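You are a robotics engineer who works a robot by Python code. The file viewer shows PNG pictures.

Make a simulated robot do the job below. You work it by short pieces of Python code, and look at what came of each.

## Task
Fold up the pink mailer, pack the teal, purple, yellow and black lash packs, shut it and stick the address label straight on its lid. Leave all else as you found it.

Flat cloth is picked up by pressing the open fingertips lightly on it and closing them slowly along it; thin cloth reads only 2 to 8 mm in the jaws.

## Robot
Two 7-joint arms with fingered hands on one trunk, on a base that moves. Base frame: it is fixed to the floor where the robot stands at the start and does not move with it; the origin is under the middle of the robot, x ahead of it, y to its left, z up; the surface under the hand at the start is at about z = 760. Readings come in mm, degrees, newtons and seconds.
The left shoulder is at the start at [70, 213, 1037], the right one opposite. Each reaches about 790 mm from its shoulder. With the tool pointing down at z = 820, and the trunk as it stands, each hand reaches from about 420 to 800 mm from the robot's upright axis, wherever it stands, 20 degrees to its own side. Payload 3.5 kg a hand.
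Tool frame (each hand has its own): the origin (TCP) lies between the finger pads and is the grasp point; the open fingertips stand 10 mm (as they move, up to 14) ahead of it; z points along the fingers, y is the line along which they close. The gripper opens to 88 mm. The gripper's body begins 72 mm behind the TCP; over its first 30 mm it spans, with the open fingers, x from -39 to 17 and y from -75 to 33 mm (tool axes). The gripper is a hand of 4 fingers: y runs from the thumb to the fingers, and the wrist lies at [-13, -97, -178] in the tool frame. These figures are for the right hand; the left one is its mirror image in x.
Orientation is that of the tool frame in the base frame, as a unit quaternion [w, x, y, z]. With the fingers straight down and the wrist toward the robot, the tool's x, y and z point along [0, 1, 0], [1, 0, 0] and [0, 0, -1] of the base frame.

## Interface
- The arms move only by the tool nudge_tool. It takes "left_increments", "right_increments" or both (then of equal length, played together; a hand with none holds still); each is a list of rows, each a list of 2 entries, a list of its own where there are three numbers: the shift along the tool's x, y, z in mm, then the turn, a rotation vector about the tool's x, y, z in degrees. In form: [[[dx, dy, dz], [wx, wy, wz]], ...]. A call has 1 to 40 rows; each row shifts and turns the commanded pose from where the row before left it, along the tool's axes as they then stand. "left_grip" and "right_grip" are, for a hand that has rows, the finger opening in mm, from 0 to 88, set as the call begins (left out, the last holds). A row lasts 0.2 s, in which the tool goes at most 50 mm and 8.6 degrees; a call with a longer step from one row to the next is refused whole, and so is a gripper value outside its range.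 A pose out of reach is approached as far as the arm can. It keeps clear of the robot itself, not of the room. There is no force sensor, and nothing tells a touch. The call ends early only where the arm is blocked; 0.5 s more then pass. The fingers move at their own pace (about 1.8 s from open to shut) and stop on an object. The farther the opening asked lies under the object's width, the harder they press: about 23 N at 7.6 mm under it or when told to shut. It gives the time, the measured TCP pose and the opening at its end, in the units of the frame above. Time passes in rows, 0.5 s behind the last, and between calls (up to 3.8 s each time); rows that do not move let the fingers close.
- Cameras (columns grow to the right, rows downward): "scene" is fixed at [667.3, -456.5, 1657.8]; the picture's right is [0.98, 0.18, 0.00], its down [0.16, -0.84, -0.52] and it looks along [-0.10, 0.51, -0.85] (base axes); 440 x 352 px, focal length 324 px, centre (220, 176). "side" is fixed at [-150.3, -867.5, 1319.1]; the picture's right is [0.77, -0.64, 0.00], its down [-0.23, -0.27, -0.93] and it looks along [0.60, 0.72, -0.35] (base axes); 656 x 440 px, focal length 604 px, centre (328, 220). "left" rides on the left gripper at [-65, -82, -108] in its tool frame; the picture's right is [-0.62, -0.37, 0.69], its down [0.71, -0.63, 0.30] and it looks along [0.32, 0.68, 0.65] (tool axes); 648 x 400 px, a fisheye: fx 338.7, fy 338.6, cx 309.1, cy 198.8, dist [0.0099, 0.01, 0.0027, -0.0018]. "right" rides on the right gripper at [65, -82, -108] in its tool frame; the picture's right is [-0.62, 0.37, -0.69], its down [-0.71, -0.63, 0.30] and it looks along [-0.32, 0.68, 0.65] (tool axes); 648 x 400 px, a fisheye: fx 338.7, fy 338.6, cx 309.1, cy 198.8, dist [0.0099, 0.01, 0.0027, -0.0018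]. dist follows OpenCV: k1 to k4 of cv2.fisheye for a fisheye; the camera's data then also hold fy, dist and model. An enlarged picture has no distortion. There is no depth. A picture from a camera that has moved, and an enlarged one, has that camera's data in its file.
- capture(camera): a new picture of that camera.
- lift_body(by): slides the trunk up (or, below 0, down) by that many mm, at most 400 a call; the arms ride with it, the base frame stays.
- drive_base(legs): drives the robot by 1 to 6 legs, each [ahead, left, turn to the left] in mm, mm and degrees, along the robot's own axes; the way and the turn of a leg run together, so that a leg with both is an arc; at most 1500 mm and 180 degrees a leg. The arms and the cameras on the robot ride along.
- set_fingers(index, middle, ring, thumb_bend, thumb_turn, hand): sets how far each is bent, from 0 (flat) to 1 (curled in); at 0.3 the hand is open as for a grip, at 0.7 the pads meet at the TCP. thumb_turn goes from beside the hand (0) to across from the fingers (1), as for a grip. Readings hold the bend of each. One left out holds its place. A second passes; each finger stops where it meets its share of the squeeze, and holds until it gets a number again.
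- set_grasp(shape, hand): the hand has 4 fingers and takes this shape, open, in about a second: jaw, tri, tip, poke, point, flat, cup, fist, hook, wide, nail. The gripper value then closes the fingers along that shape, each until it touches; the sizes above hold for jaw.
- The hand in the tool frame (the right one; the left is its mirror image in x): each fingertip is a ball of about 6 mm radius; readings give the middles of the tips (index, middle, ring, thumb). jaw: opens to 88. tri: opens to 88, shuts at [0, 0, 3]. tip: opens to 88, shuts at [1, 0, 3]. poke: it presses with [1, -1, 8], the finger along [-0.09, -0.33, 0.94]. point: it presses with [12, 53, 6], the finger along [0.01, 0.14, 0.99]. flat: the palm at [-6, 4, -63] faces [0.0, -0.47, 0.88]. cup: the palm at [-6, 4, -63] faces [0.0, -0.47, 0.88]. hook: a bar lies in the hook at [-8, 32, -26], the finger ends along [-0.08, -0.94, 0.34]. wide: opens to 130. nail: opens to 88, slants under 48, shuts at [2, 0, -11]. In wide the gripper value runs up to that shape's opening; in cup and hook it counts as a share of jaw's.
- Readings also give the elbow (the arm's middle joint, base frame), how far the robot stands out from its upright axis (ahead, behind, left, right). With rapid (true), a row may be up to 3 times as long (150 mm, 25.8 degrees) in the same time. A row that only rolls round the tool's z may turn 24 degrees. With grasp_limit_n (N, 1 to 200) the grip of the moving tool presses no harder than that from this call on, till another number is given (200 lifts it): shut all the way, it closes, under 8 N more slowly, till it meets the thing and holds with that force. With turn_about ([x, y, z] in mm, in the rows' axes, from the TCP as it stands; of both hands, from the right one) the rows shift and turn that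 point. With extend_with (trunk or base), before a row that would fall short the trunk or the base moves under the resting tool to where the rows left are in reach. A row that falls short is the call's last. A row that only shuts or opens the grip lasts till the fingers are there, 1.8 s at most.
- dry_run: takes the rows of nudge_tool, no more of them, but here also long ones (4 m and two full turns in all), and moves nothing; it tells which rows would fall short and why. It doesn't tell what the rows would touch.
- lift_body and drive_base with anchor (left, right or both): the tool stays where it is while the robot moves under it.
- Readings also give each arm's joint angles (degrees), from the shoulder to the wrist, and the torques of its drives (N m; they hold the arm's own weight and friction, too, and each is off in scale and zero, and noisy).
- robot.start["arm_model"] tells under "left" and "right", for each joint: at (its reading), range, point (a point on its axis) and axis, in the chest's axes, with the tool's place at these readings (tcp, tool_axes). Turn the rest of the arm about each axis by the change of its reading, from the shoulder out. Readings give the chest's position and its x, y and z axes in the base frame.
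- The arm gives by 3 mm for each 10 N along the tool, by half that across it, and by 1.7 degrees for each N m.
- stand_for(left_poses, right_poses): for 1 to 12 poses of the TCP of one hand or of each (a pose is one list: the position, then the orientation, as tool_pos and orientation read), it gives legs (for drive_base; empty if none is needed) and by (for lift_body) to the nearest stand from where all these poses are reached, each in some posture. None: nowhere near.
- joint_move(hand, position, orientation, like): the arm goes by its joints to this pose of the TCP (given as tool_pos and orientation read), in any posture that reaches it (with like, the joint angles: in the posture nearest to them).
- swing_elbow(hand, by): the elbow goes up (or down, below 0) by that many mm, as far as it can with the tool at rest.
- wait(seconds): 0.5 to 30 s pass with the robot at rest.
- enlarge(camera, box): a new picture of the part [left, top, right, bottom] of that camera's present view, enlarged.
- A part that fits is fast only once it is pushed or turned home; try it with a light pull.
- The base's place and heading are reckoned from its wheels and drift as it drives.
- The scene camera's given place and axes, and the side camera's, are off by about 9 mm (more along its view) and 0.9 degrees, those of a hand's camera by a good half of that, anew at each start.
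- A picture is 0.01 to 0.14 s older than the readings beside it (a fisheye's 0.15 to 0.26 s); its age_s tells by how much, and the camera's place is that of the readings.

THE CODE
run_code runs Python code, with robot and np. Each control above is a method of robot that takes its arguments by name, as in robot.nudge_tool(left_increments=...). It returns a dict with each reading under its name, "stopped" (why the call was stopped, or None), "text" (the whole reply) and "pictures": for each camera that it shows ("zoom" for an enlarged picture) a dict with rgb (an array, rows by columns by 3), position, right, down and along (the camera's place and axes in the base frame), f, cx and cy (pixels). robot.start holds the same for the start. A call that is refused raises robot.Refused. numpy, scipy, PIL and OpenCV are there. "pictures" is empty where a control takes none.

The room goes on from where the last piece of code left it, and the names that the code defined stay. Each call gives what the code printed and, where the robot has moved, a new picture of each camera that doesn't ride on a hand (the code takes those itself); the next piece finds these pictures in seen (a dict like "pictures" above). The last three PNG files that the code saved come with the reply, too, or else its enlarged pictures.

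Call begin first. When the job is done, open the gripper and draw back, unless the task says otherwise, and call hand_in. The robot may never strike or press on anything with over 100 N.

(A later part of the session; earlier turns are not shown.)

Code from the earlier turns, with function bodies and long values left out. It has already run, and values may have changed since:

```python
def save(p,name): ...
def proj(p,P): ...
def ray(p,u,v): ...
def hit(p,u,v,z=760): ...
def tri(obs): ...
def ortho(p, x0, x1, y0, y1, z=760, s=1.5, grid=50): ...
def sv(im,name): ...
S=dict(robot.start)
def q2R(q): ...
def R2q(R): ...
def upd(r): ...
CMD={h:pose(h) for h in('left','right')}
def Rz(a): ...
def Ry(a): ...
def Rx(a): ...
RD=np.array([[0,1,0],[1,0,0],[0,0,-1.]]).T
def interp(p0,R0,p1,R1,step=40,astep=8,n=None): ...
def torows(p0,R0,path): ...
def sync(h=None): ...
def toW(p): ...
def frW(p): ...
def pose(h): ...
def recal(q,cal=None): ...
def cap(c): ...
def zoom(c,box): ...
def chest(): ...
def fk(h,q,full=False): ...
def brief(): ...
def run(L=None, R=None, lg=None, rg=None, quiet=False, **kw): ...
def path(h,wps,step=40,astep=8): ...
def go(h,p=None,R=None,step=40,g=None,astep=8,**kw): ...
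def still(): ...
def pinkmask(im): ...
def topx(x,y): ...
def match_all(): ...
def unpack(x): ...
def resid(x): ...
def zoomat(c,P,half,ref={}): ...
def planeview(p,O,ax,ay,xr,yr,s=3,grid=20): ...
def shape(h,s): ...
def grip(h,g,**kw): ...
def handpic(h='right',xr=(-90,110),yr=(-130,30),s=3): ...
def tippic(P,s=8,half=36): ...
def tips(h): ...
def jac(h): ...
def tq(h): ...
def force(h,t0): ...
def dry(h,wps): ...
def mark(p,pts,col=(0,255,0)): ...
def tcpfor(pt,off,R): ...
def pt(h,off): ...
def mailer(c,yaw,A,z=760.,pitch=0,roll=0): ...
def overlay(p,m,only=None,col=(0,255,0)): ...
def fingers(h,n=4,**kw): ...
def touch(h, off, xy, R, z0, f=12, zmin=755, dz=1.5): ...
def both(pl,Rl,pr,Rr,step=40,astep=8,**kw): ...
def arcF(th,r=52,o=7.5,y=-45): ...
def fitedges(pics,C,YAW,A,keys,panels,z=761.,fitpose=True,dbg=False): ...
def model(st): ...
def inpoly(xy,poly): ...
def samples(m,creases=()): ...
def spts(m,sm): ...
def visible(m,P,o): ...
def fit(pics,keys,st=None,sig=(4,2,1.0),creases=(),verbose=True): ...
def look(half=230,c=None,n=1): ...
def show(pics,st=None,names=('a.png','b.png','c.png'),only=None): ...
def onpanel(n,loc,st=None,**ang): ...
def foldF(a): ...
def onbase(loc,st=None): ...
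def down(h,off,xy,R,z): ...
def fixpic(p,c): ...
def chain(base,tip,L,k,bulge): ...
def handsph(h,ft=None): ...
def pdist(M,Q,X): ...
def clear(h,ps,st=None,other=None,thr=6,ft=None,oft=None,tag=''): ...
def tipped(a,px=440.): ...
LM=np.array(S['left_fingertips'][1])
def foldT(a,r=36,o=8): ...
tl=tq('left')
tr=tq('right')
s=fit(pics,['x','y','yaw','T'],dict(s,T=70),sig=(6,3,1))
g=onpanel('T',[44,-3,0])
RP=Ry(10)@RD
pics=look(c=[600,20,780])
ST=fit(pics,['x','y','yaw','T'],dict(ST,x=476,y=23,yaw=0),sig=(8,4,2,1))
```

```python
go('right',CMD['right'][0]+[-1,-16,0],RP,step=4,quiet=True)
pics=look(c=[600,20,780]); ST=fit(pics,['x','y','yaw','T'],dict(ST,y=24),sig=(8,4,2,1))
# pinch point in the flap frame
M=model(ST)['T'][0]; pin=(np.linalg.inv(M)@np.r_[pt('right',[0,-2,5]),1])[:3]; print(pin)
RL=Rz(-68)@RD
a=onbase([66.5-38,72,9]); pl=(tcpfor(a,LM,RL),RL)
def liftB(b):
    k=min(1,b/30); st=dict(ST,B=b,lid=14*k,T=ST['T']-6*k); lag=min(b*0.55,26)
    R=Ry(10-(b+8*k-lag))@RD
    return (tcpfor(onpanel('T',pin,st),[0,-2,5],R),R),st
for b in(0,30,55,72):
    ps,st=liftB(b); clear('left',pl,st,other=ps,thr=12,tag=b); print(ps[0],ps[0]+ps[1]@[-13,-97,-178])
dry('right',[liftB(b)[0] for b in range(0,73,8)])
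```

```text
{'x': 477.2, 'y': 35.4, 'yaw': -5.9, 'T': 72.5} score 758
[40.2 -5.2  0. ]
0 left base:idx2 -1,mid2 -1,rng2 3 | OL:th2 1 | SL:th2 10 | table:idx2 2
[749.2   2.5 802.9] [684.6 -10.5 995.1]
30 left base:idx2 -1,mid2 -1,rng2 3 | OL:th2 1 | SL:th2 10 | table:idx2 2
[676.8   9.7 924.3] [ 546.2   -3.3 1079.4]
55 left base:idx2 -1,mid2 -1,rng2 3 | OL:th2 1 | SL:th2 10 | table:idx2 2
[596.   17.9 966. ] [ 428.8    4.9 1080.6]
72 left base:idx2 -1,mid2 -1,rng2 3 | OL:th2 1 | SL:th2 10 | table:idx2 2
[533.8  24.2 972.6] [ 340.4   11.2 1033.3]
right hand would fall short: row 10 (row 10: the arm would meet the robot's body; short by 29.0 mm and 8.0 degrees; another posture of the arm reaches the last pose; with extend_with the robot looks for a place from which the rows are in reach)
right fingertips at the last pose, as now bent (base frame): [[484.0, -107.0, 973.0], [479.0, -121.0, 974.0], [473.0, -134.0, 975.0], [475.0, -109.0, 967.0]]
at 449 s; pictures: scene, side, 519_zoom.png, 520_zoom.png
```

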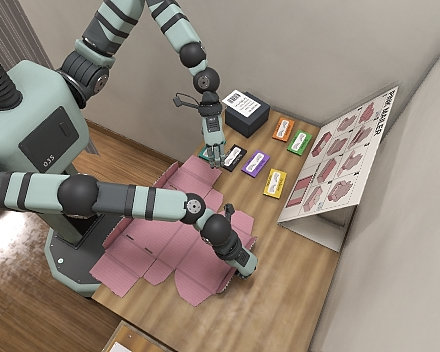

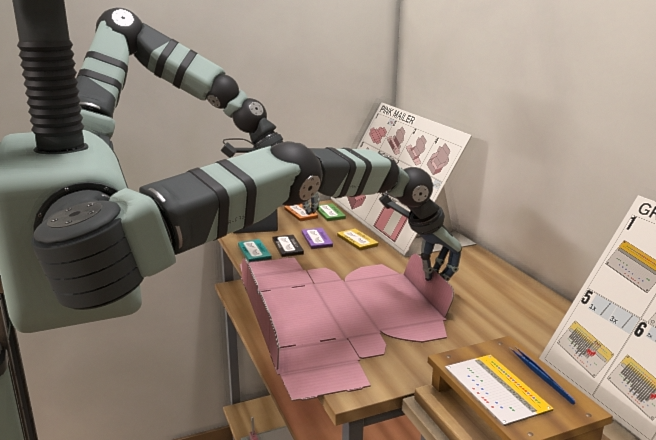

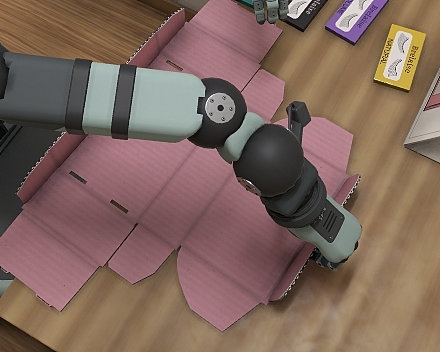

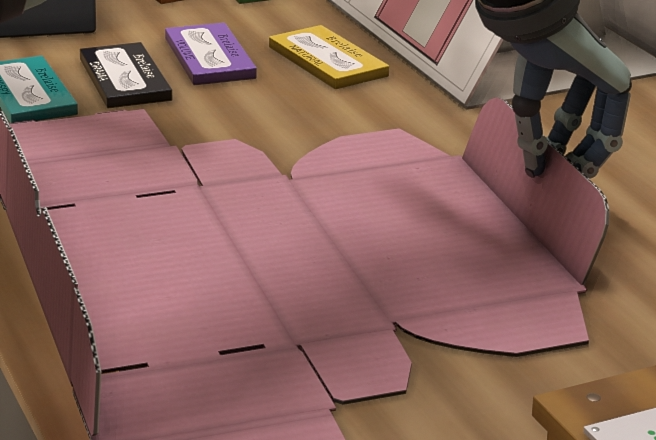

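```python
go('right',CMD['right'][0]+[-1,27,0],RP,step=5,quiet=True)
pics=look(c=[600,20,780]); ST=fit(pics,['x','y','yaw','T'],dict(ST,y=33,yaw=-1),sig=(8,4,2,1))
M=model(ST)['T'][0]; pin=(np.linalg.inv(M)@np.r_[pt('right',[0,-2,5]),1])[:3]; print(pin)
a=onbase([66.5-38,72,9]); pl=(tcpfor(a,LM,RL),RL)
go('left',pl[0]+[0,0,110],RL,quiet=True); go('left',pl[0]+[0,0,16],RL,step=20,quiet=True); sync('left'); tl=tq('left')
go('left',pl[0]+[0,0,-9],RL,step=4); print(force('left',tl),tips('left')[:,2])
def liftB(b):
    k=min(1,b/30); st=dict(ST,B=b,lid=14*k,T=ST['T']-6*k); lag=min(b*0.55,28)
    R=Ry(10-(b+8*k-lag))@RD
    return (tcpfor(onpanel('T',pin,st),[0,-2,5],R),R),st
dry('right',[liftB(b)[0] for b in range(0,73,8)])
sync('right'); tr=tq('right')
run(R=[liftB(b)[0] for b in np.arange(2,31,2)],quiet=True); print(force('right',tr),force('left',tl))
pics=look(c=[600,20,820]); s=fit(pics,['x','y','yaw','B','lid','T'],liftB(30)[1],sig=(8,4,2,1)); show(pics[1:],s)
```

```text
{'x': 473.0, 'y': 40.4, 'yaw': -1.7, 'T': 74.3} score 708
[38.3 -4.6 -1. ]
left p [474.4 153.4 770.2] err [-1.2 -1.2  7.3] aerr [-1.2 -1.   0. ] w 80.6 q [133.1, 38.1, 12.6, 127.2, -3.7, -2.4, -89.2]
right p [745.4  28.  803.6] err [-3.  -3.   1.3] aerr [0.1 0.3 0.3] w 0.0 q [100.4, -23.4, 14.2, 28.0, 27.3, -42.3, -0.9]
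[-4.1  6.5 26.6] [767.9 769.7 771.9 767.7]
right hand would fall short: row 10 (row 10: the arm would meet the robot's body; short by 29.0 mm and 8.0 degrees; the last pose is in reach with the trunk moved by -50.0 mm; with extend_with the robot looks for a place from which the rows are in reach)
right fingertips at the last pose, as now bent (base frame): [[484.0, -97.0, 971.0], [480.0, -111.0, 973.0], [474.0, -125.0, 975.0], [475.0, -99.0, 967.0]]
[0.1 0.1 2.6] [-4.6  7.9 25.9]
{'x': 474.2, 'y': 39.4, 'yaw': -1.3, 'B': 29.9, 'lid': 13.8, 'T': 72.0} score 586
at 464 s; pictures: scene, side, a.png
```

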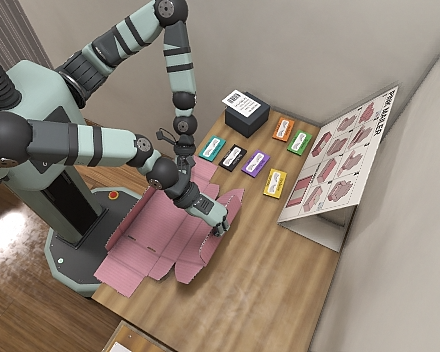

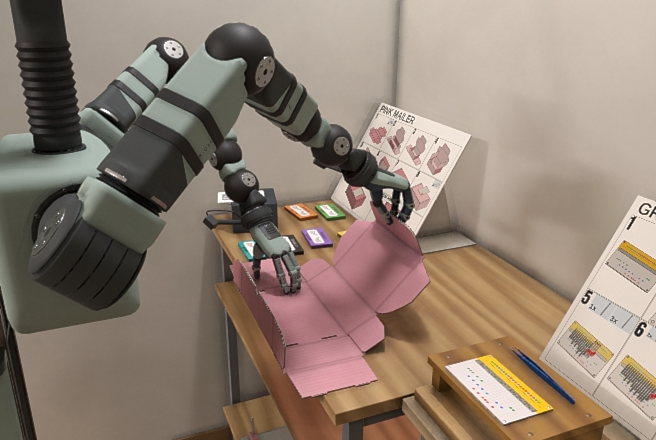

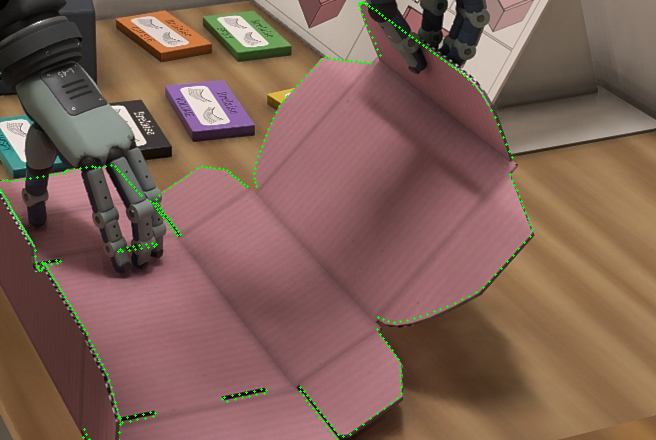

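```python
ST.update(x=s['x'],y=s['y'],yaw=s['yaw'])
r=upd(robot.lift_body(by=-60,anchor='both')); brief(); print(force('left',tl))
dry('right',[liftB(b)[0] for b in range(36,85,6)])
```

```text
left p [474.7 153.2 771.2] err [-0.9 -1.5  8.3] aerr [-0.9 -0.9 -0.1] w 77.0 q [146.4, 39.1, 13.0, 130.0, 1.9, -9.9, -82.6]
right p [674.   31.4 923. ] err [-0.5  1.6  0.5] aerr [-0.  -0.2 -0.4] w 0.0 q [144.2, -12.6, 39.5, 84.3, 39.0, -9.9, 9.2]
[-11.9  13.5  37.7]
right hand would fall short: row 8, 9 (row 8: the arm would meet the robot's body; short by 20.0 mm and 6.0 degrees; the last pose is in reach with the trunk moved by -400.0 mm; with extend_with the robot looks for a place from which the rows are in reach)
right fingertips at the last pose, as now bent (base frame): [[446.0, -81.0, 964.0], [441.0, -95.0, 965.0], [436.0, -107.0, 966.0], [438.0, -83.0, 956.0]]
at 468 s; pictures: scene, side
```

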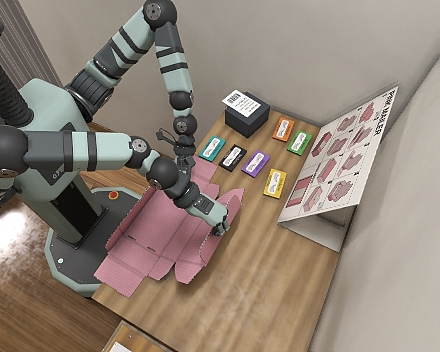

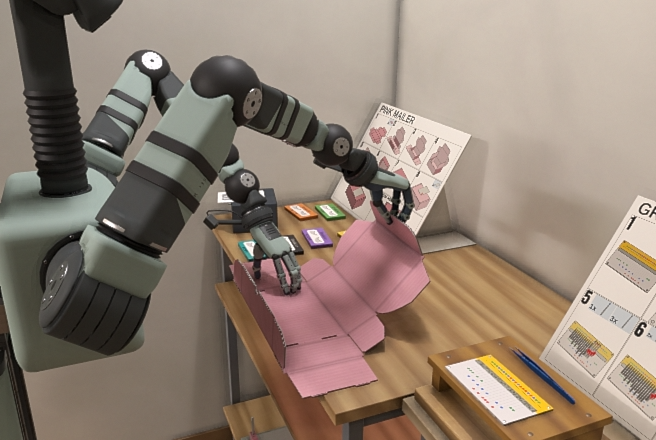

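```python
run(R=[liftB(b)[0] for b in np.arange(33,73,3)],quiet=True); print(pose('right')[0]-CMD['right'][0],S['right_fingertips'])
pics=look(c=[540,20,840],half=200); s=fit(pics,['x','y','yaw','B','lid','T'],liftB(72)[1],sig=(8,4,2,1)); show(pics[1:],s)
def restB(b):
    st=dict(ST,B=b,lid=2,T=70); R=Ry(10-(b+2-14))@RD
    return (tcpfor(onpanel('T',pin,st),[0,-2,5],R),R)
run(R=[liftB(64)[0],liftB(56)[0]]+interp(*liftB(56)[0],*restB(40),step=15,astep=3),quiet=True)
grip('right',45); still()
pics=look(c=[560,20,840],half=200); s=fit(pics,['x','y','yaw','B','lid','T'],dict(s,B=39,lid=2,T=70),sig=(8,4,2,1)); show(pics[1:],s,names=['b.png'])
```

```text
[-0.3  1.9  1.2] [[5.4, 1.9, 3.0], [-9.4, 3.4, 3.0], [-22.6, 3.3, 0.1], [-0.3, -8.6, 1.2]]
{'x': 474.6, 'y': 39.7, 'yaw': -1.2, 'B': 66.0, 'lid': 23.4, 'T': 59.4} score 599
{'x': 475.0, 'y': 39.0, 'yaw': -1.2, 'B': 37.8, 'lid': 4.2, 'T': 71.0} score 583
at 480 s; pictures: scene, side, a.png, b.png
```

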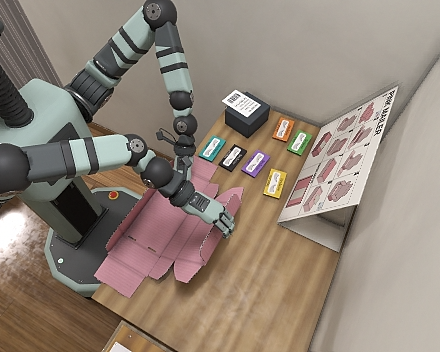

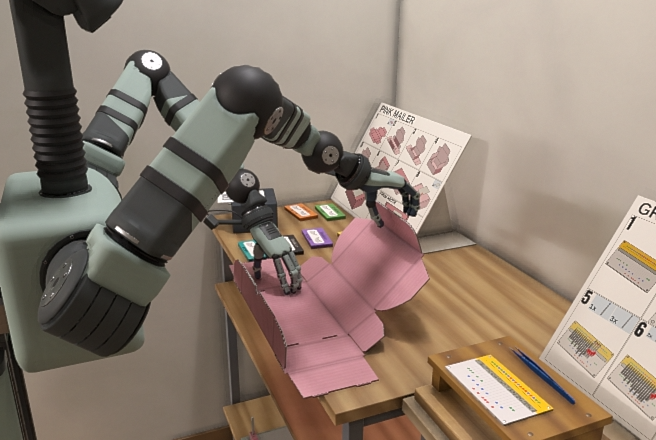

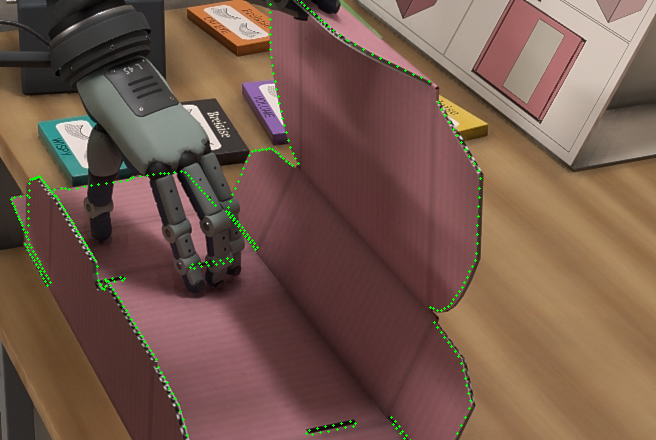

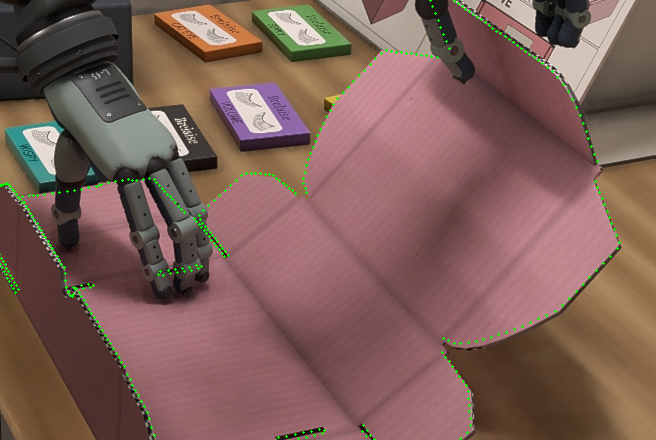

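```python
go('right',CMD['right'][0]+[-20,0,60],quiet=True,step=15); go('right',[620,-100,1010],Rz(40)@RD,quiet=True)
shape('right','point'); upd(robot.wait(seconds=2)); PR=np.array(S['right_fingertips'][0])+[0,0,2]
pics=look(c=[560,20,840],half=200); ST=fit(pics,['x','y','yaw','B','lid','T'],s,sig=(4,2,1))
R3=Rz(72)@RD
def pushB(b,l):
    st=dict(ST,B=b,lid=l); phi=b+l; k=np.clip((phi-75)/30,0,1)
    c=onpanel('lid',[129,-68,0],st); p=(1-k)*(c+[8,0,-11])+k*onpanel('lid',[116,-68,-7.5],st)
    return (tcpfor(p,PR,R3),R3),st
RL=Rz(-85)@RD
for yy in(100,122):
  pl=(tcpfor(onbase([-8,yy,9]),LM,RL),RL)
  for b in(90,110,130):
    ps,st=pushB(b,25); clear('left',pl,st,other=ps,thr=10,tag=(yy,b))
for b,l in((38,4),(60,20),(80,25),(100,25),(130,25)):
    ps,st=pushB(b,l); clear('right',ps,st,other=pl,thr=8,tag=b)
ps=pushB(ST['B'],ST['lid'])[0]
dry('right',[(ps[0]+[15,0,90],R3),(ps[0]+[15,0,0],R3)]+[pushB(b,25)[0] for b in range(50,131,10)])
```

```text
{'x': 475.0, 'y': 38.8, 'yaw': -1.2, 'B': 37.6, 'lid': 4.5, 'T': 71.0} score 599
(100, 90) left base:idx2 -1,mid2 -0,rng2 3 | OL:idx2 2,mid2 2,rng2 5 | IL:th2 2 | table:idx2 2
(100, 110) left base:idx2 -1,mid2 -0,rng2 3 | DL:palm -4,rng0 6 | OL:idx2 2,mid2 2,rng2 5 | IL:th2 2 | table:idx2 2
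(100, 130) left base:idx2 -1,mid2 -0,rng2 3 | lid:rng0 1,rng1 1,mid0 1 | DL:idx0 -8,mid0 -7,rng0 -7 | OL:idx2 2,mid2 2,rng2 5 | IL:th2 2 | table:idx2 2
(122, 90) left base:mid2 9,idx2 9 | OL:idx2 -1,mid2 -0,rng2 3 | IL:th2 2 | table:idx2 2
(122, 110) left base:mid2 9,idx2 9 | DL:palm 2,rng0 7 | OL:idx2 -1,mid2 -0,rng2 3 | IL:th2 2 | table:idx2 2
(122, 130) left base:mid2 9,idx2 9 | DL:idx0 -8,mid0 -7,palm -7 | OL:idx2 -1,mid2 -0,rng2 3 | IL:th2 2 | table:idx2 2
38 right lid:idx2 2,idx1 3,th2 4 | T:th2 -5,idx2 2,idx1 3
60 right lid:idx2 2,idx1 3,th2 3 | T:th2 1,idx2 2,idx1 3
80 right lid:idx2 0,th2 4,idx1 6 | T:th2 4,idx2 5,idx1 6
100 right lid:idx2 0 | T:idx2 8
130 right lid:idx2 0 | T:idx2 8
every row is in reach
right fingertips at the last pose, as now bent (base frame): [[334.0, -117.0, 865.0], [317.0, -176.0, 913.0], [327.0, -185.0, 918.0], [317.0, -137.0, 887.0]]
at 492 s; pictures: scene, side, 550_zoom.png, 551_zoom.png
```

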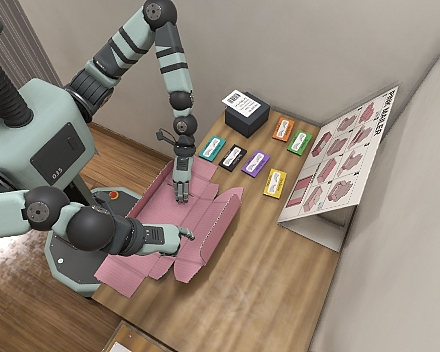

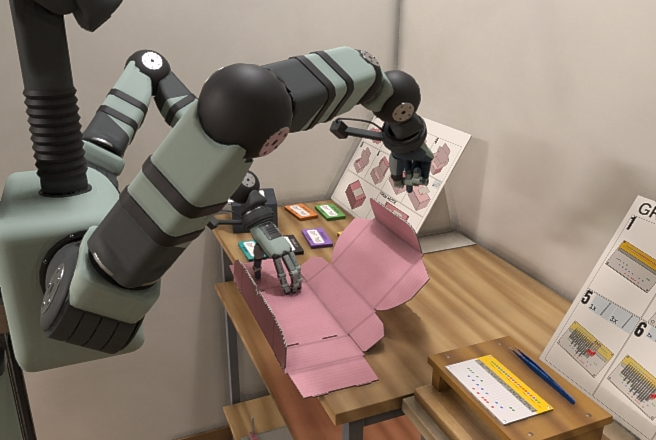

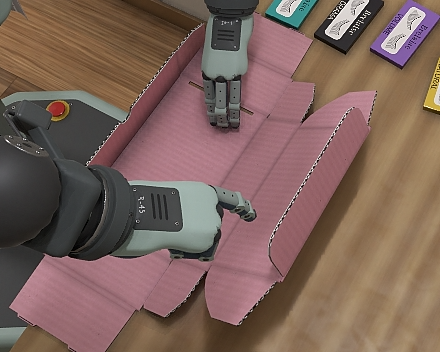

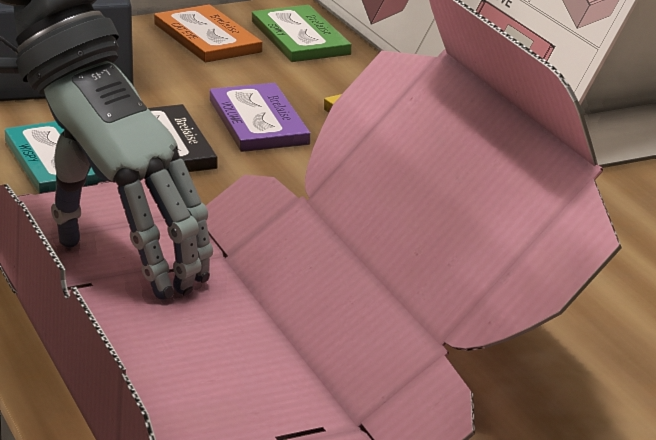

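```python
fingers('right',thumb_turn=1,thumb_bend=1,n=2); PR=np.array(S['right_fingertips'][0])+[0,0,2]
go('left',CMD['left'][0]+[0,0,22],step=6,quiet=True)
pl=(tcpfor(onbase([2,132,9]),LM,RL),RL)
go('left',pl[0]+[0,0,14],RL,step=20,quiet=True); sync('left'); tl=tq('left')
go('left',pl[0]+[0,0,-9],RL,step=4,quiet=True); print(force('left',tl),tips('left')[:,2])
pics=look(c=[560,20,840],half=200); ST=fit(pics,['x','y','yaw','B','lid','T'],sig=(4,2,1))
ps,st=pushB(ST['B'],ST['lid']); clear('right',ps,st); clear('left',pl,pushB(130,25)[1])
run(R=path('right',[(ps[0]+[14,0,100],R3),(ps[0]+[14,0,0],R3,20)]),quiet=True); sync('right'); tr=tq('right')
run(R=[pushB(b,min(24,4+(b-38)*0.8))[0] for b in np.arange(38,101,3.1)],quiet=True); print(force('right',tr),pose('right')[0]-CMD['right'][0],S['right_fingertips'][0])
pics=look(c=[500,20,850],half=200); s=fit(pics,['x','y','yaw','B','lid','T'],pushB(98,25)[1],sig=(8,4,2,1)); show(pics,s)
```

```text
right [0.29, 1.0, 1.0, 1.0, 0.93] [[12.4, 52.1, 0.4], [-8.5, -6.0, -48.1], [-21.1, -7.8, -53.1], [10.0, 30.1, -28.1]]
[-0.7  3.3 23.4] [767.3 768.7 771.4 767.8]
{'x': 475.0, 'y': 38.9, 'yaw': -1.1, 'B': 37.0, 'lid': 5.5, 'T': 70.7} score 644
 right lid:idx2 2,idx1 3 | T:th2 0,idx2 2,idx1 3
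 left BL:rng0 5,rng1 5 | DL:idx0 -4,mid0 -4,palm 3 | OL:idx2 -1,mid2 0,rng2 3 | IL:th2 1 | table:idx2 2
[ -8.6 -19.2  19.1] [-1.1  0.5  1.6] [10.7, 53.0, 0.0]
{'x': 474.4, 'y': 39.4, 'yaw': -1.3, 'B': 99.3, 'lid': 23.1, 'T': 64.5} score 589
at 511 s; pictures: scene, side, a.png, b.png
```

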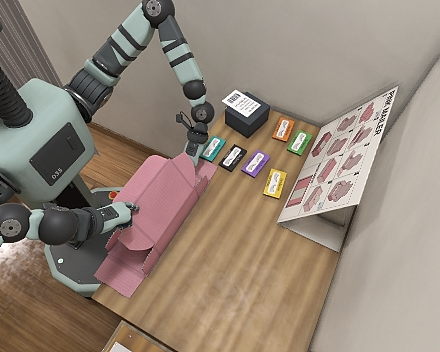

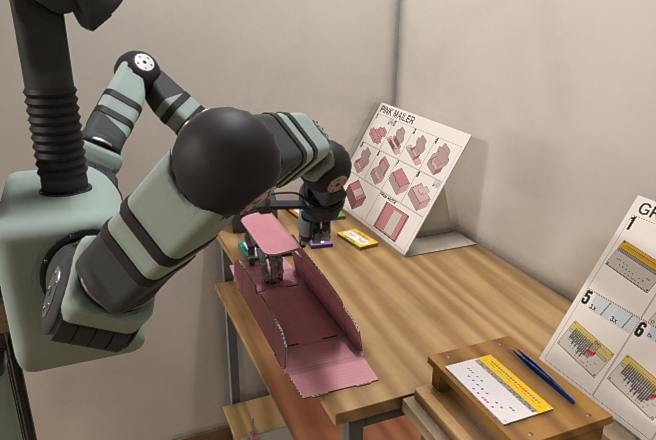

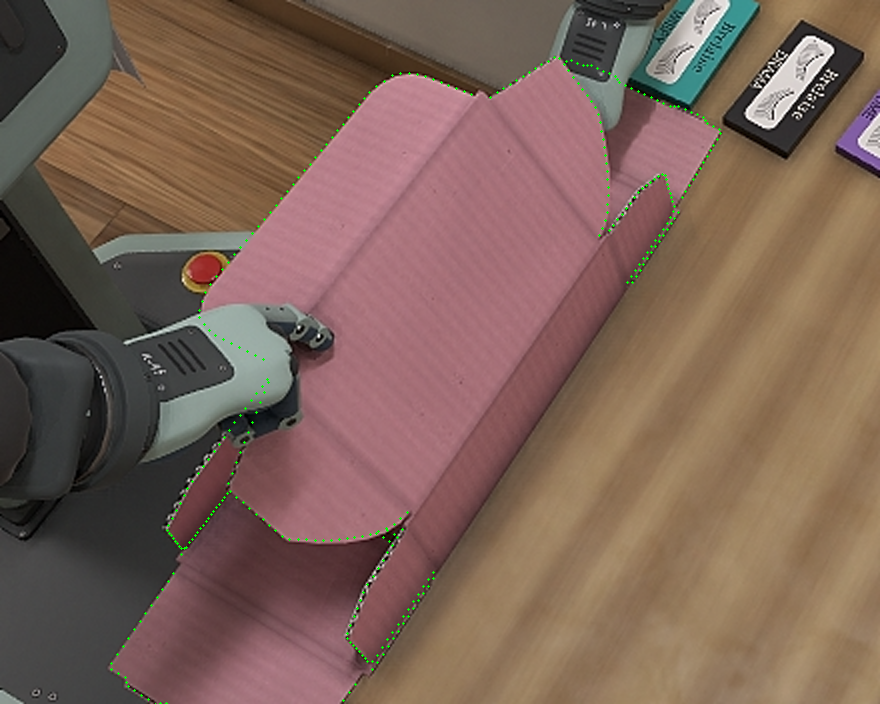

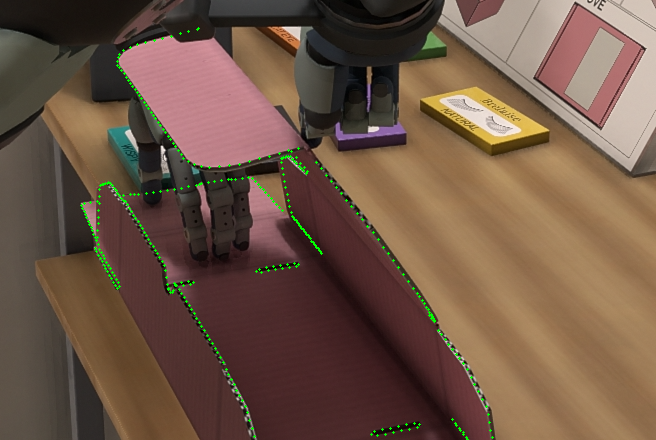

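```python
def cycleB(bmax):
    global s
    run(R=[pushB(b,23)[0] for b in list(np.arange(101,bmax,3))+[bmax]],quiet=True)
    pics=look(c=[480,20,840],half=200); s=fit(pics,['x','y','yaw','B','lid','T'],dict(s,B=bmax,lid=23),sig=(6,3,1))
    run(R=[pushB(b,max(0,23-(bmax-b)*0.6))[0] for b in np.arange(bmax,bmax-46,-3)],quiet=True); still()
    pics=look(c=[500,20,850],half=200); s=fit(pics,['x','y','yaw','B','lid','T'],dict(s,B=bmax-33,lid=7),sig=(8,4,2,1)); show(pics[1:],s)
cycleB(118)
```

```text
{'x': 474.9, 'y': 39.4, 'yaw': -1.3, 'B': 119.0, 'lid': 19.9, 'T': 66.5} score 488
{'x': 474.6, 'y': 39.3, 'yaw': -1.3, 'B': 90.5, 'lid': 4.5, 'T': 70.6} score 475
at 520 s; pictures: scene, side, a.png
```

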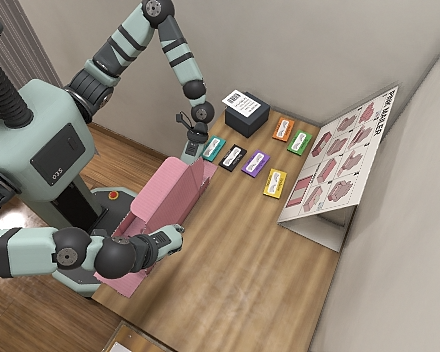

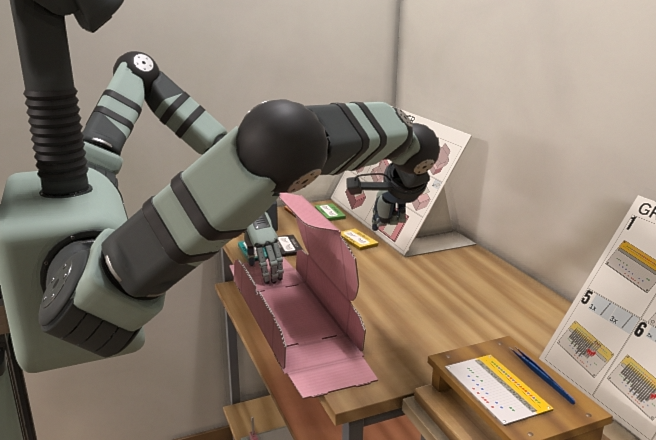

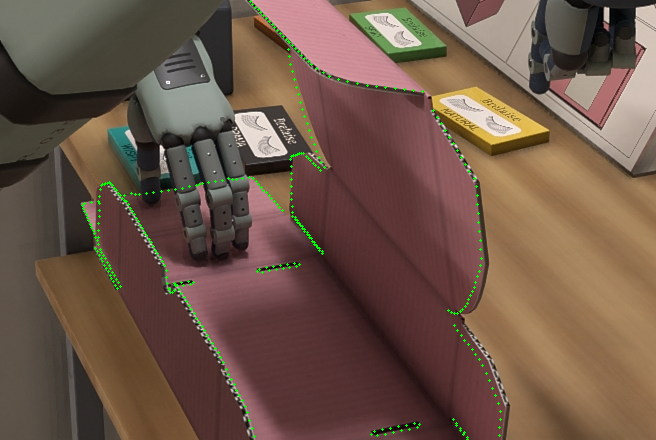

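```python
import inspect
def mailer(c,yaw,A,z=760.,pitch=0,roll=0):
    g=lambda k:A.get(k,0); out={}; hz=A.get('hz',1.2)
    def T(R,t): M=np.eye(4);M[:3,:3]=R;M[:3,3]=t;return M
    B=T(Rz(yaw)@Ry(pitch)@Rx(roll),[c[0],c[1],z])
    def add(n,M,pts): out[n]=(M,np.array([(M@[x,y,0,1])[:3] for x,y in pts]))
    def hinge(M,org,dirdeg,ang): return M@T(Rz(dirdeg)@Ry(-ang),[org[0],org[1],hz])@T(np.eye(3),[0,0,-hz])
    add('base',B,[(-66.5,-107.5),(66.5,-107.5),(66.5,107.5),(-66.5,107.5)])
    for sx in(-1,1):
        for sy in(-1,1): add('slot%d%d'%(sx,sy),B,[(sx*21,sy*99.5),(sx*49,sy*99.5),(sx*49,sy*104),(sx*21,sy*104)])
    Fw=hinge(B,(-66.5,0),180,g('F')); add('F',Fw,[(0,-105),(62.5,-105),(62.5,-10.5),(55,-7.5),(52,0),(55,7.5),(62.5,10.5),(62.5,105),(0,105)])
    Bw=hinge(B,(66.5,0),0,g('B')); add('B',Bw,[(0,-105),(63.5,-105),(63.5,105),(0,105)])
    ear=[(0,3),(59,3),(62.5,6),(62.5,45),(38,58),(0,61)]
    for n,M,s in(('FR',Fw,1),('FL',Fw,-1),('BL',Bw,1),('BR',Bw,-1)):
        add(n,hinge(M,(0,s*105),s*90,g(n)),[(x,-s*y) for x,y in ear])
    Ld=hinge(Bw,(63.5,0),0,g('lid')); add('lid',Ld,[(0,-97),(129,-97),(129,97),(0,97)])
    add('T',hinge(Ld,(129,0),0,g('T')),[(0,-92.5),(37,-92.5),(51,-87),(57,-72),(57,72),(51,87),(37,92.5),(0,92.5)])
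    dust=[(0,2),(14,6),(26,16),(41,35),(54,57),(54,103),(0,122)]
    for n,s in(('DL',1),('DR',-1)): add(n,hinge(Ld,(0,s*97),s*90,g(n)),[(x,-s*y) for x,y in dust])
    for n,s in(('L',1),('R',-1)):
        O=hinge(B,(0,s*107.5),s*90,g('O'+n)); add('O'+n,O,[(0,-67.5),(64,-67.5),(64,67.5),(0,67.5)])
        St=hinge(O,(64,0),0,g('I'+n)/2+g('d'+n)); add('S'+n,St,[(0,-64),(6,-64),(6,64),(0,64)])
        add('I'+n,hinge(St,(6,0),0,g('I'+n)/2-g('d'+n)),[(0,-64),(61.5,-61),(61.5,-47),(64.5,-47),(64.5,-23),(61.5,-23),(61.5,23),(64.5,23),(64.5,47),(61.5,47),(61.5,61),(0,64)])
    return out
go('right',[600,-170,1020],Rz(40)@RD,quiet=True); go('right',[470,-230,1020],Rz(40)@RD,quiet=True); still()
pics=[zoomat('scene',[490,10,830],170),zoomat('side',[480,-70,800],75),zoomat('side',[490,0,860],125),cap('right'),cap('left')]
for hz in(0,1.2,2):
    s=fit(pics,['x','y','yaw','F','B','lid','T'],dict(s,hz=hz,B=88,lid=6),sig=(2,1,0.6))
ST=fit(pics,['x','y','yaw','F','B','lid','T'],dict(s,hz=1.2),sig=(1,0.6))
show([pics[1],pics[3]])
```

```text
{'x': 474.7, 'y': 39.8, 'yaw': -1.2, 'F': 94.4, 'B': 87.5, 'lid': 9.5, 'T': 67.0} score 931
{'x': 474.4, 'y': 39.7, 'yaw': -1.3, 'F': 95.5, 'B': 88.7, 'lid': 7.7, 'T': 71.0} score 905
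{'x': 474.3, 'y': 39.8, 'yaw': -1.4, 'F': 96.1, 'B': 89.7, 'lid': 6.2, 'T': 73.6} score 869
{'x': 474.3, 'y': 39.6, 'yaw': -1.3, 'F': 95.6, 'B': 88.7, 'lid': 7.7, 'T': 71.1} score 908
at 527 s; pictures: scene, side, a.png, b.png
```

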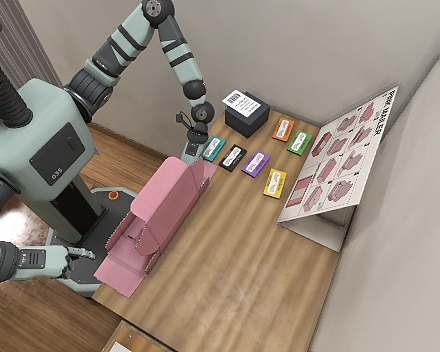

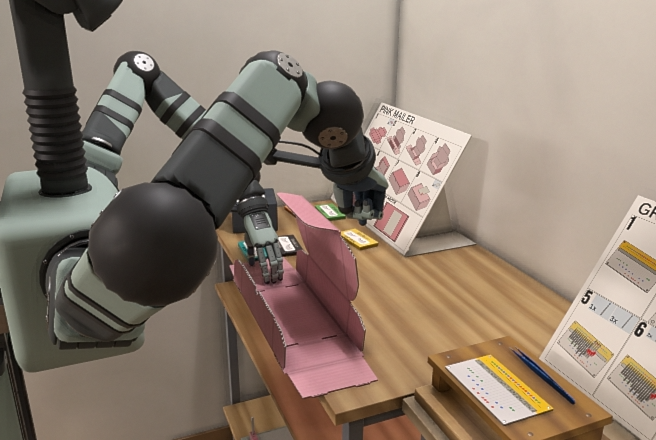

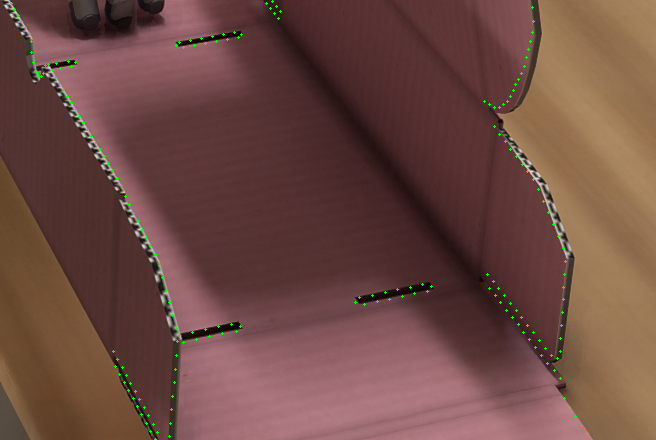

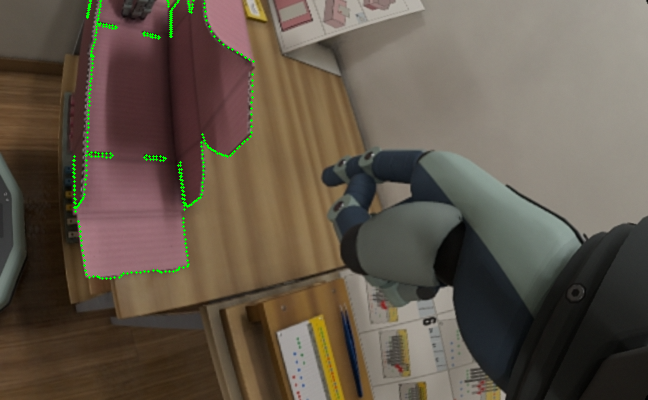

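```python
ST=fit(pics,['x','y','yaw','F','B','lid','T'],dict(ST,hz=0,F=94.4,B=87.5,lid=7),sig=(1,0.6))
R4=Rz(95)@RD
def unF(a): return (tcpfor(onpanel('F',[51,-45,7.5],F=a),PR,R4),R4),dict(ST,F=a)
for a in(105,90,75,60): clear('right',unF(a)[0],dict(ST,F=min(a,95)),tag=a)
dry('right',[(unF(108)[0][0]+[0,-40,90],R4),(unF(108)[0][0]+[0,0,50],R4),unF(108)[0],unF(85)[0],unF(60)[0]])
```

```text
{'x': 474.7, 'y': 39.8, 'yaw': -1.2, 'F': 94.3, 'B': 87.4, 'lid': 9.6, 'T': 67.0} score 931
105 right T:wrist -19,ring 1
90 right F:idx2 0,idx1 2 | T:wrist -13
75 right F:idx2 1,idx1 6 | T:wrist -0
60 right F:idx2 1
every row is in reach
right fingertips at the last pose, as now bent (base frame): [[360.0, -7.0, 811.0], [367.0, -68.0, 859.0], [380.0, -72.0, 864.0], [357.0, -29.0, 839.0]]
at 529 s; pictures: scene, side
```

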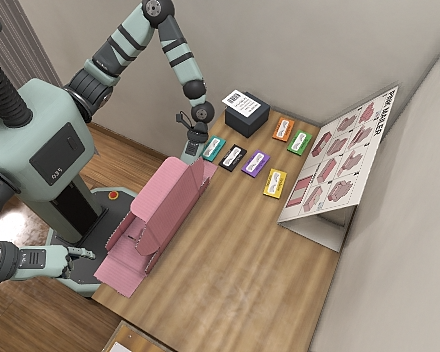

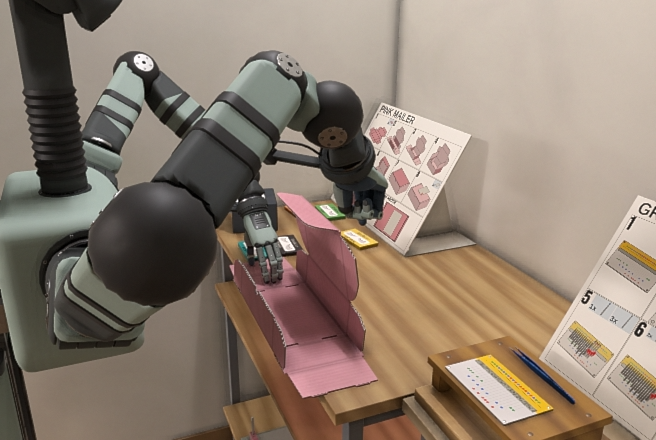

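```python
R4=Rz(62)@RD
def unF(a): return (tcpfor(onpanel('F',[53,-35,7.0],F=a),PR,R4),R4),dict(ST,F=a)
for a in(105,90,75,60): clear('right',unF(a)[0],dict(ST,F=min(a,95)),tag=a,thr=10)
clear('right',(unF(106)[0][0]+[0,0,35],R4),thr=10)
dry('right',[(unF(106)[0][0]+[-10,-100,60],R4),(unF(106)[0][0]+[0,0,35],R4),unF(106)[0],unF(85)[0],unF(60)[0]])
run(R=path('right',[([400,-230,960],R4),(unF(106)[0][0]+[-10,-100,60],R4),(unF(106)[0][0]+[0,0,35],R4,25)]),quiet=True); sync('right')
go('right',*unF(106)[0],step=12,quiet=True)
def cycleF(amin):
    global ST
    run(R=[unF(a)[0] for a in list(range(102,amin,-4))+[amin]],quiet=True)
    pics=[zoomat('scene',[470,10,800],170),zoomat('side',[450,-70,800],90)]; s=fit(pics,['x','y','yaw','F'],dict(ST,F=amin+3),sig=(4,2,1))
    run(R=[unF(a)[0] for a in range(amin,107,4)],quiet=True); still()
    pics=[zoomat('scene',[470,10,800],170),zoomat('side',[450,-70,800],90)]; ST=fit(pics,['x','y','yaw','F'],dict(s,F=92),sig=(4,2,1)); show(pics[1:])
cycleF(62)
```

```text
105 right F:th2 7,th1 8,idx2 9
90 right F:idx2 0,idx1 5
75 right F:idx2 0,idx1 8
60 right F:idx2 0
 right 
every row is in reach
right fingertips at the last pose, as now bent (base frame): [[355.0, -16.0, 812.0], [328.0, -71.0, 860.0], [336.0, -82.0, 865.0], [341.0, -33.0, 840.0]]
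{'x': 474.9, 'y': 39.8, 'yaw': -1.4, 'F': 68.7} score 606
{'x': 474.6, 'y': 39.8, 'yaw': -1.3, 'F': 81.1} score 606
at 543 s; pictures: scene, side, a.png
```

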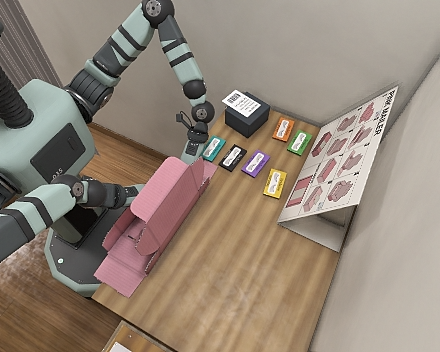

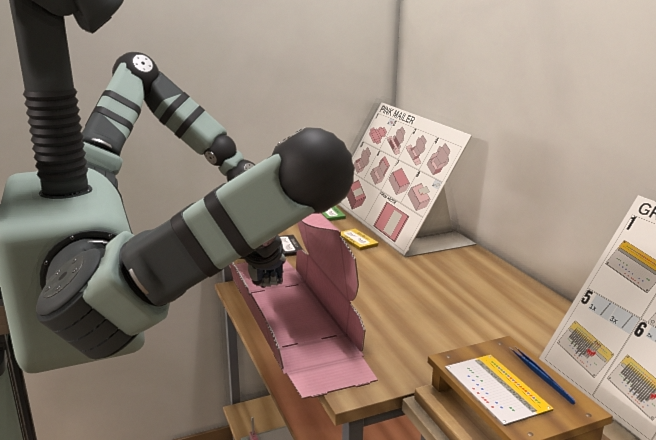

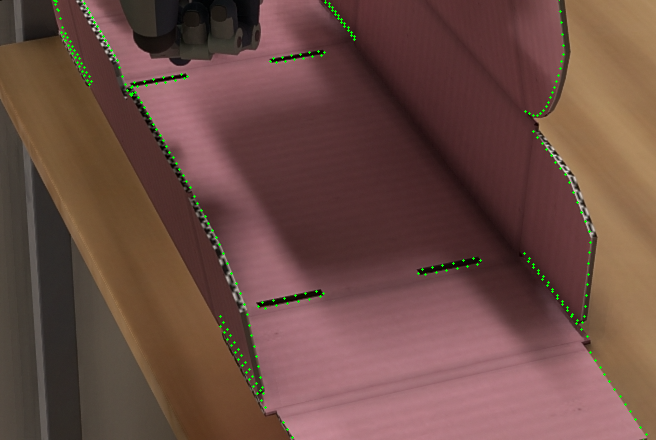

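```python
R5=Rz(45)@RD
def inF(a): return (tcpfor(onpanel('F',[52,-30,-7.0],F=a),PR,R5),R5),dict(ST,F=a)
for a in(70,90,110,128): clear('right',inF(a)[0],dict(ST,F=max(a,81)),tag=a,thr=10)
clear('left',CMD['left'],dict(ST,F=128),other=inF(128)[0],thr=10)
dry('right',[(CMD['right'][0]+[0,0,35],R4),(inF(66)[0][0]+[0,0,40],R5),inF(66)[0],inF(95)[0],inF(128)[0]])
```

```text
70 right F:idx1 2,idx2 3
90 right F:idx2 -3,idx1 -2
110 right F:idx2 -1,idx1 2
128 right F:idx2 -1,idx1 6
 left FL:idx0 9 | OL:rng2 -6,idx2 -6,mid2 -5 | IL:th2 -8,th1 9 | table:mid2 -7
right hand would fall short: row 2, 3, 4 (row 2: joint 4 at its end (1 is at the shoulder); short by 20.0 mm and 5.0 degrees; another posture of the arm reaches the last pose; with extend_with the robot looks for a place from which the rows are in reach)
right fingertips at the last pose, as now bent (base frame): [[400.0, -37.0, 807.0], [357.0, -82.0, 855.0], [361.0, -94.0, 860.0], [380.0, -49.0, 835.0]]
at 545 s; pictures: scene, side
```

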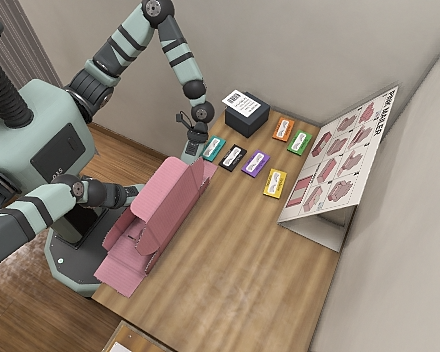

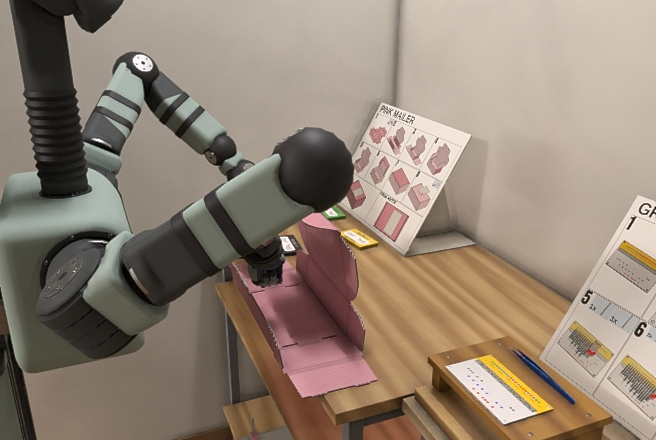

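```python
run(R=path('right',[(CMD['right'][0]+[0,0,35],R4,15),(CMD['right'][0]+[-10,-170,70],R4)]),quiet=True)
go('left',CMD['left'][0]+[0,0,22],step=6,quiet=True); go('left',CMD['left'][0]+[-10,25,70],quiet=True)
upd(robot.lift_body(by=50)); upd(robot.drive_base(legs=[[-90,0,0]])); sync(); brief(); print(S['robot x, y, heading'],S['chest position'])
pics=[zoomat('scene',[490,10,830],190),zoomat('side',[490,0,840],135)]; ST=fit(pics,['x','y','yaw','F','B','lid','T'],sig=(3,1.2))
RL=Rz(-85)@RD
pl=(tcpfor(onbase([12,85,9]),LM,RL),RL); clear('left',pl,dict(ST,F=128),other=inF(128)[0],thr=10); clear('left',(pl[0]+[0,0,60],RL),thr=10)
dry('right',[(inF(66)[0][0]+[0,-60,40],R5),inF(66)[0],inF(95)[0],inF(128)[0]])
```

```text
left p [365.6 242.2 907.3] err [0. 0. 0.] aerr [0. 0. 0.] w 80.2 q [169.5, 42.8, -1.3, 121.8, 7.3, -46.0, -99.9]
right p [ 316.9 -146.6  930.7] err [0. 0. 0.] aerr [0. 0. 0.] w 21.0 q [145.2, 67.8, 65.6, 144.1, 51.7, -20.5, -61.7]
[-49.8, 32.9, -17.3] [-48.2, 27.6, 1031.2]
{'x': 474.1, 'y': 40.1, 'yaw': -1.4, 'F': 81.5, 'B': 87.0, 'lid': 9.9, 'T': 67.7} score 741
 left base:mid2 -2,idx2 0,rng2 3 | OL:th2 8 | SL:th2 4 | IL:th2 2 | table:mid2 1
 left 
right hand would fall short: row 1 (row 1: joint 4 at its end (1 is at the shoulder); short by 133.0 mm and 15.0 degrees; another posture of the arm reaches the last pose; with extend_with the robot looks for a place from which the rows are in reach)
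right fingertips at the last pose, as now bent (base frame): [[397.0, -37.0, 809.0], [354.0, -82.0, 856.0], [358.0, -94.0, 861.0], [377.0, -49.0, 836.0]]
at 557 s; pictures: scene, side, 603_zoom.png, 604_zoom.png
```

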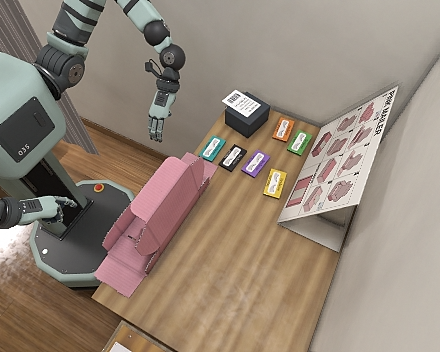

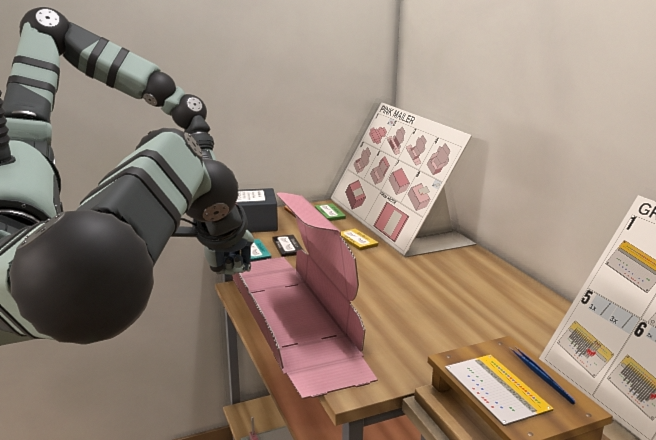

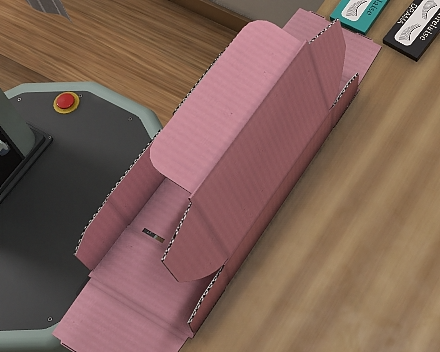

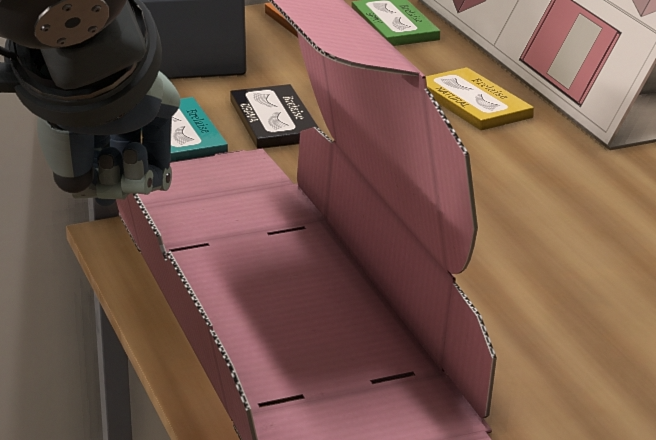

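```python
go('right',[345,-110,890],R4,step=15)
dry('right',[(inF(66)[0][0]+[0,0,40],R5),inF(66)[0],inF(95)[0],inF(128)[0]])
dry('left',[(pl[0]+[0,30,90],RL),pl])
hp=[cap('left'),cap('right')]; fit(hp,['x','y','yaw'],sig=(3,1.5,0.8));
```

```text
left p [364.2 242.6 907.3] err [-1.4  0.4  0. ] aerr [0. 0. 0.] w 80.2 q [169.7, 42.8, -1.4, 121.9, 7.3, -46.0, -99.9]
right p [ 344.8 -110.8  890.8] err [-0.2 -0.8  0.8] aerr [-0.1 -0.1  0.2] w 21.0 q [134.9, 57.2, 62.1, 140.0, 43.8, -8.6, -63.0]
every row is in reach
right fingertips at the last pose, as now bent (base frame): [[397.0, -36.0, 808.0], [354.0, -82.0, 856.0], [358.0, -94.0, 861.0], [377.0, -49.0, 836.0]]
every row is in reach
left fingertips at the last pose, as now bent (base frame): [[448.0, 4.0, 771.0], [462.0, 1.0, 769.0], [475.0, -4.0, 773.0], [474.0, 100.0, 772.0]]
{'x': 473.7, 'y': 39.2, 'yaw': -1.2} score 407
at 562 s; pictures: scene, side
```

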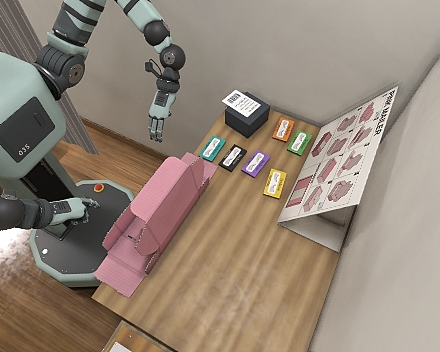

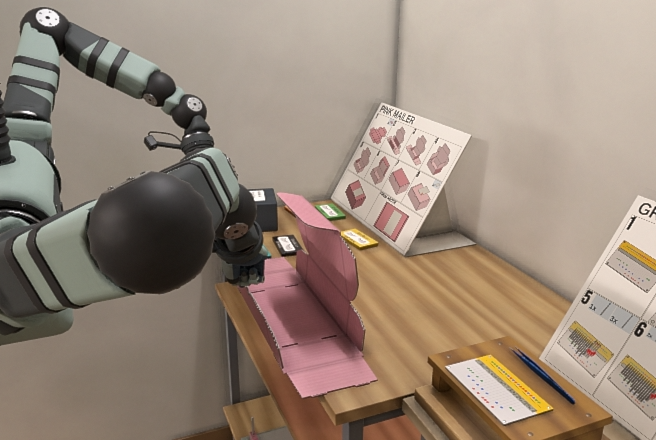

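```python
def check(h,P,st=None,thr=3,other=None,every=1):
    # smallest clearance of hand h along the poses P
    n,c,r=handsph(h); m=model(st or ST); best={}
    o='left' if h=='right' else 'right'; po=other or CMD[o]; n2,c2,r2=handsph(o); X2=po[0]+c2@po[1].T
    for i,ps in list(enumerate(P))[::every]:
        X=ps[0]+c@ps[1].T
        for k,(M,Q) in m.items():
            if k.startswith('slot'): continue
            d=pdist(M,Q,X)-r; j=d.argmin()
            if d[j]<min(thr,best.get(k,(99,))[0]): best[k]=(round(d[j]),n[j],i)
        D=np.linalg.norm(X[:,None]-X2[None],axis=2)-r[:,None]-r2[None]; a,b=np.unravel_index(D.argmin(),D.shape)
        if D[a,b]<min(15,best.get('HANDS',(99,))[0]): best['HANDS']=(round(D[a,b]),n[a]+'-'+n2[b],i)
    return best
def safe(h,wps,st=None,thr=3,step=40,force_=False,**kw):
    b=check(h,path(h,wps,8,4),st,thr)
    if b:
        print('NEAR',h,b)
        if not force_: raise RuntimeError('path not clear')
    P=path(h,wps,step); return run(L=P,quiet=True,**kw) if h=='left' else run(R=P,quiet=True,**kw)
def press(h,ps,d=9):
    go(h,ps[0]+[0,0,12],ps[1],step=20,quiet=True); sync(h); t0=tq(h)
    go(h,ps[0]+[0,0,-d],ps[1],step=4,quiet=True); print(h,'press',force(h,t0),tips(h)[:,2])
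def unpress(h,up=22): go(h,CMD[h][0]+[0,0,up],step=6,quiet=True); sync(h)
safe('left',[(pl[0]+[0,60,110],RL),(pl[0]+[0,0,60],RL),(pl[0]+[0,0,14],RL)]); press('left',pl)
safe('right',[(inF(64)[0][0]+[0,0,40],R5),(inF(64)[0][0],R5,15)]); sync('right')
def cycleF(amax):
    global ST
    run(R=[inF(a)[0] for a in list(range(70,amax,5))+[amax]],quiet=True)
    pics=[zoomat('scene',[470,10,800],170),zoomat('side',[450,-70,800],90)]; s=fit(pics,['x','y','yaw','F'],dict(ST,F=amax-2),sig=(4,2,1))
    run(R=[inF(a)[0] for a in range(amax,63,-6)],quiet=True); still()
    pics=[zoomat('scene',[470,10,800],170),zoomat('side',[450,-70,800],90)]; ST=fit(pics,['x','y','yaw','F'],dict(s,F=86),sig=(4,2,1)); show(pics[1:])
cycleF(123)
```

```text
left press [-2.8  4.1 21.9] [770.3 770.4 773.  769.6]
{'x': 474.4, 'y': 39.1, 'yaw': -1.3, 'F': 124.6} score 568
{'x': 474.7, 'y': 39.1, 'yaw': -1.3, 'F': 94.5} score 540
at 578 s; pictures: scene, side, a.png
```

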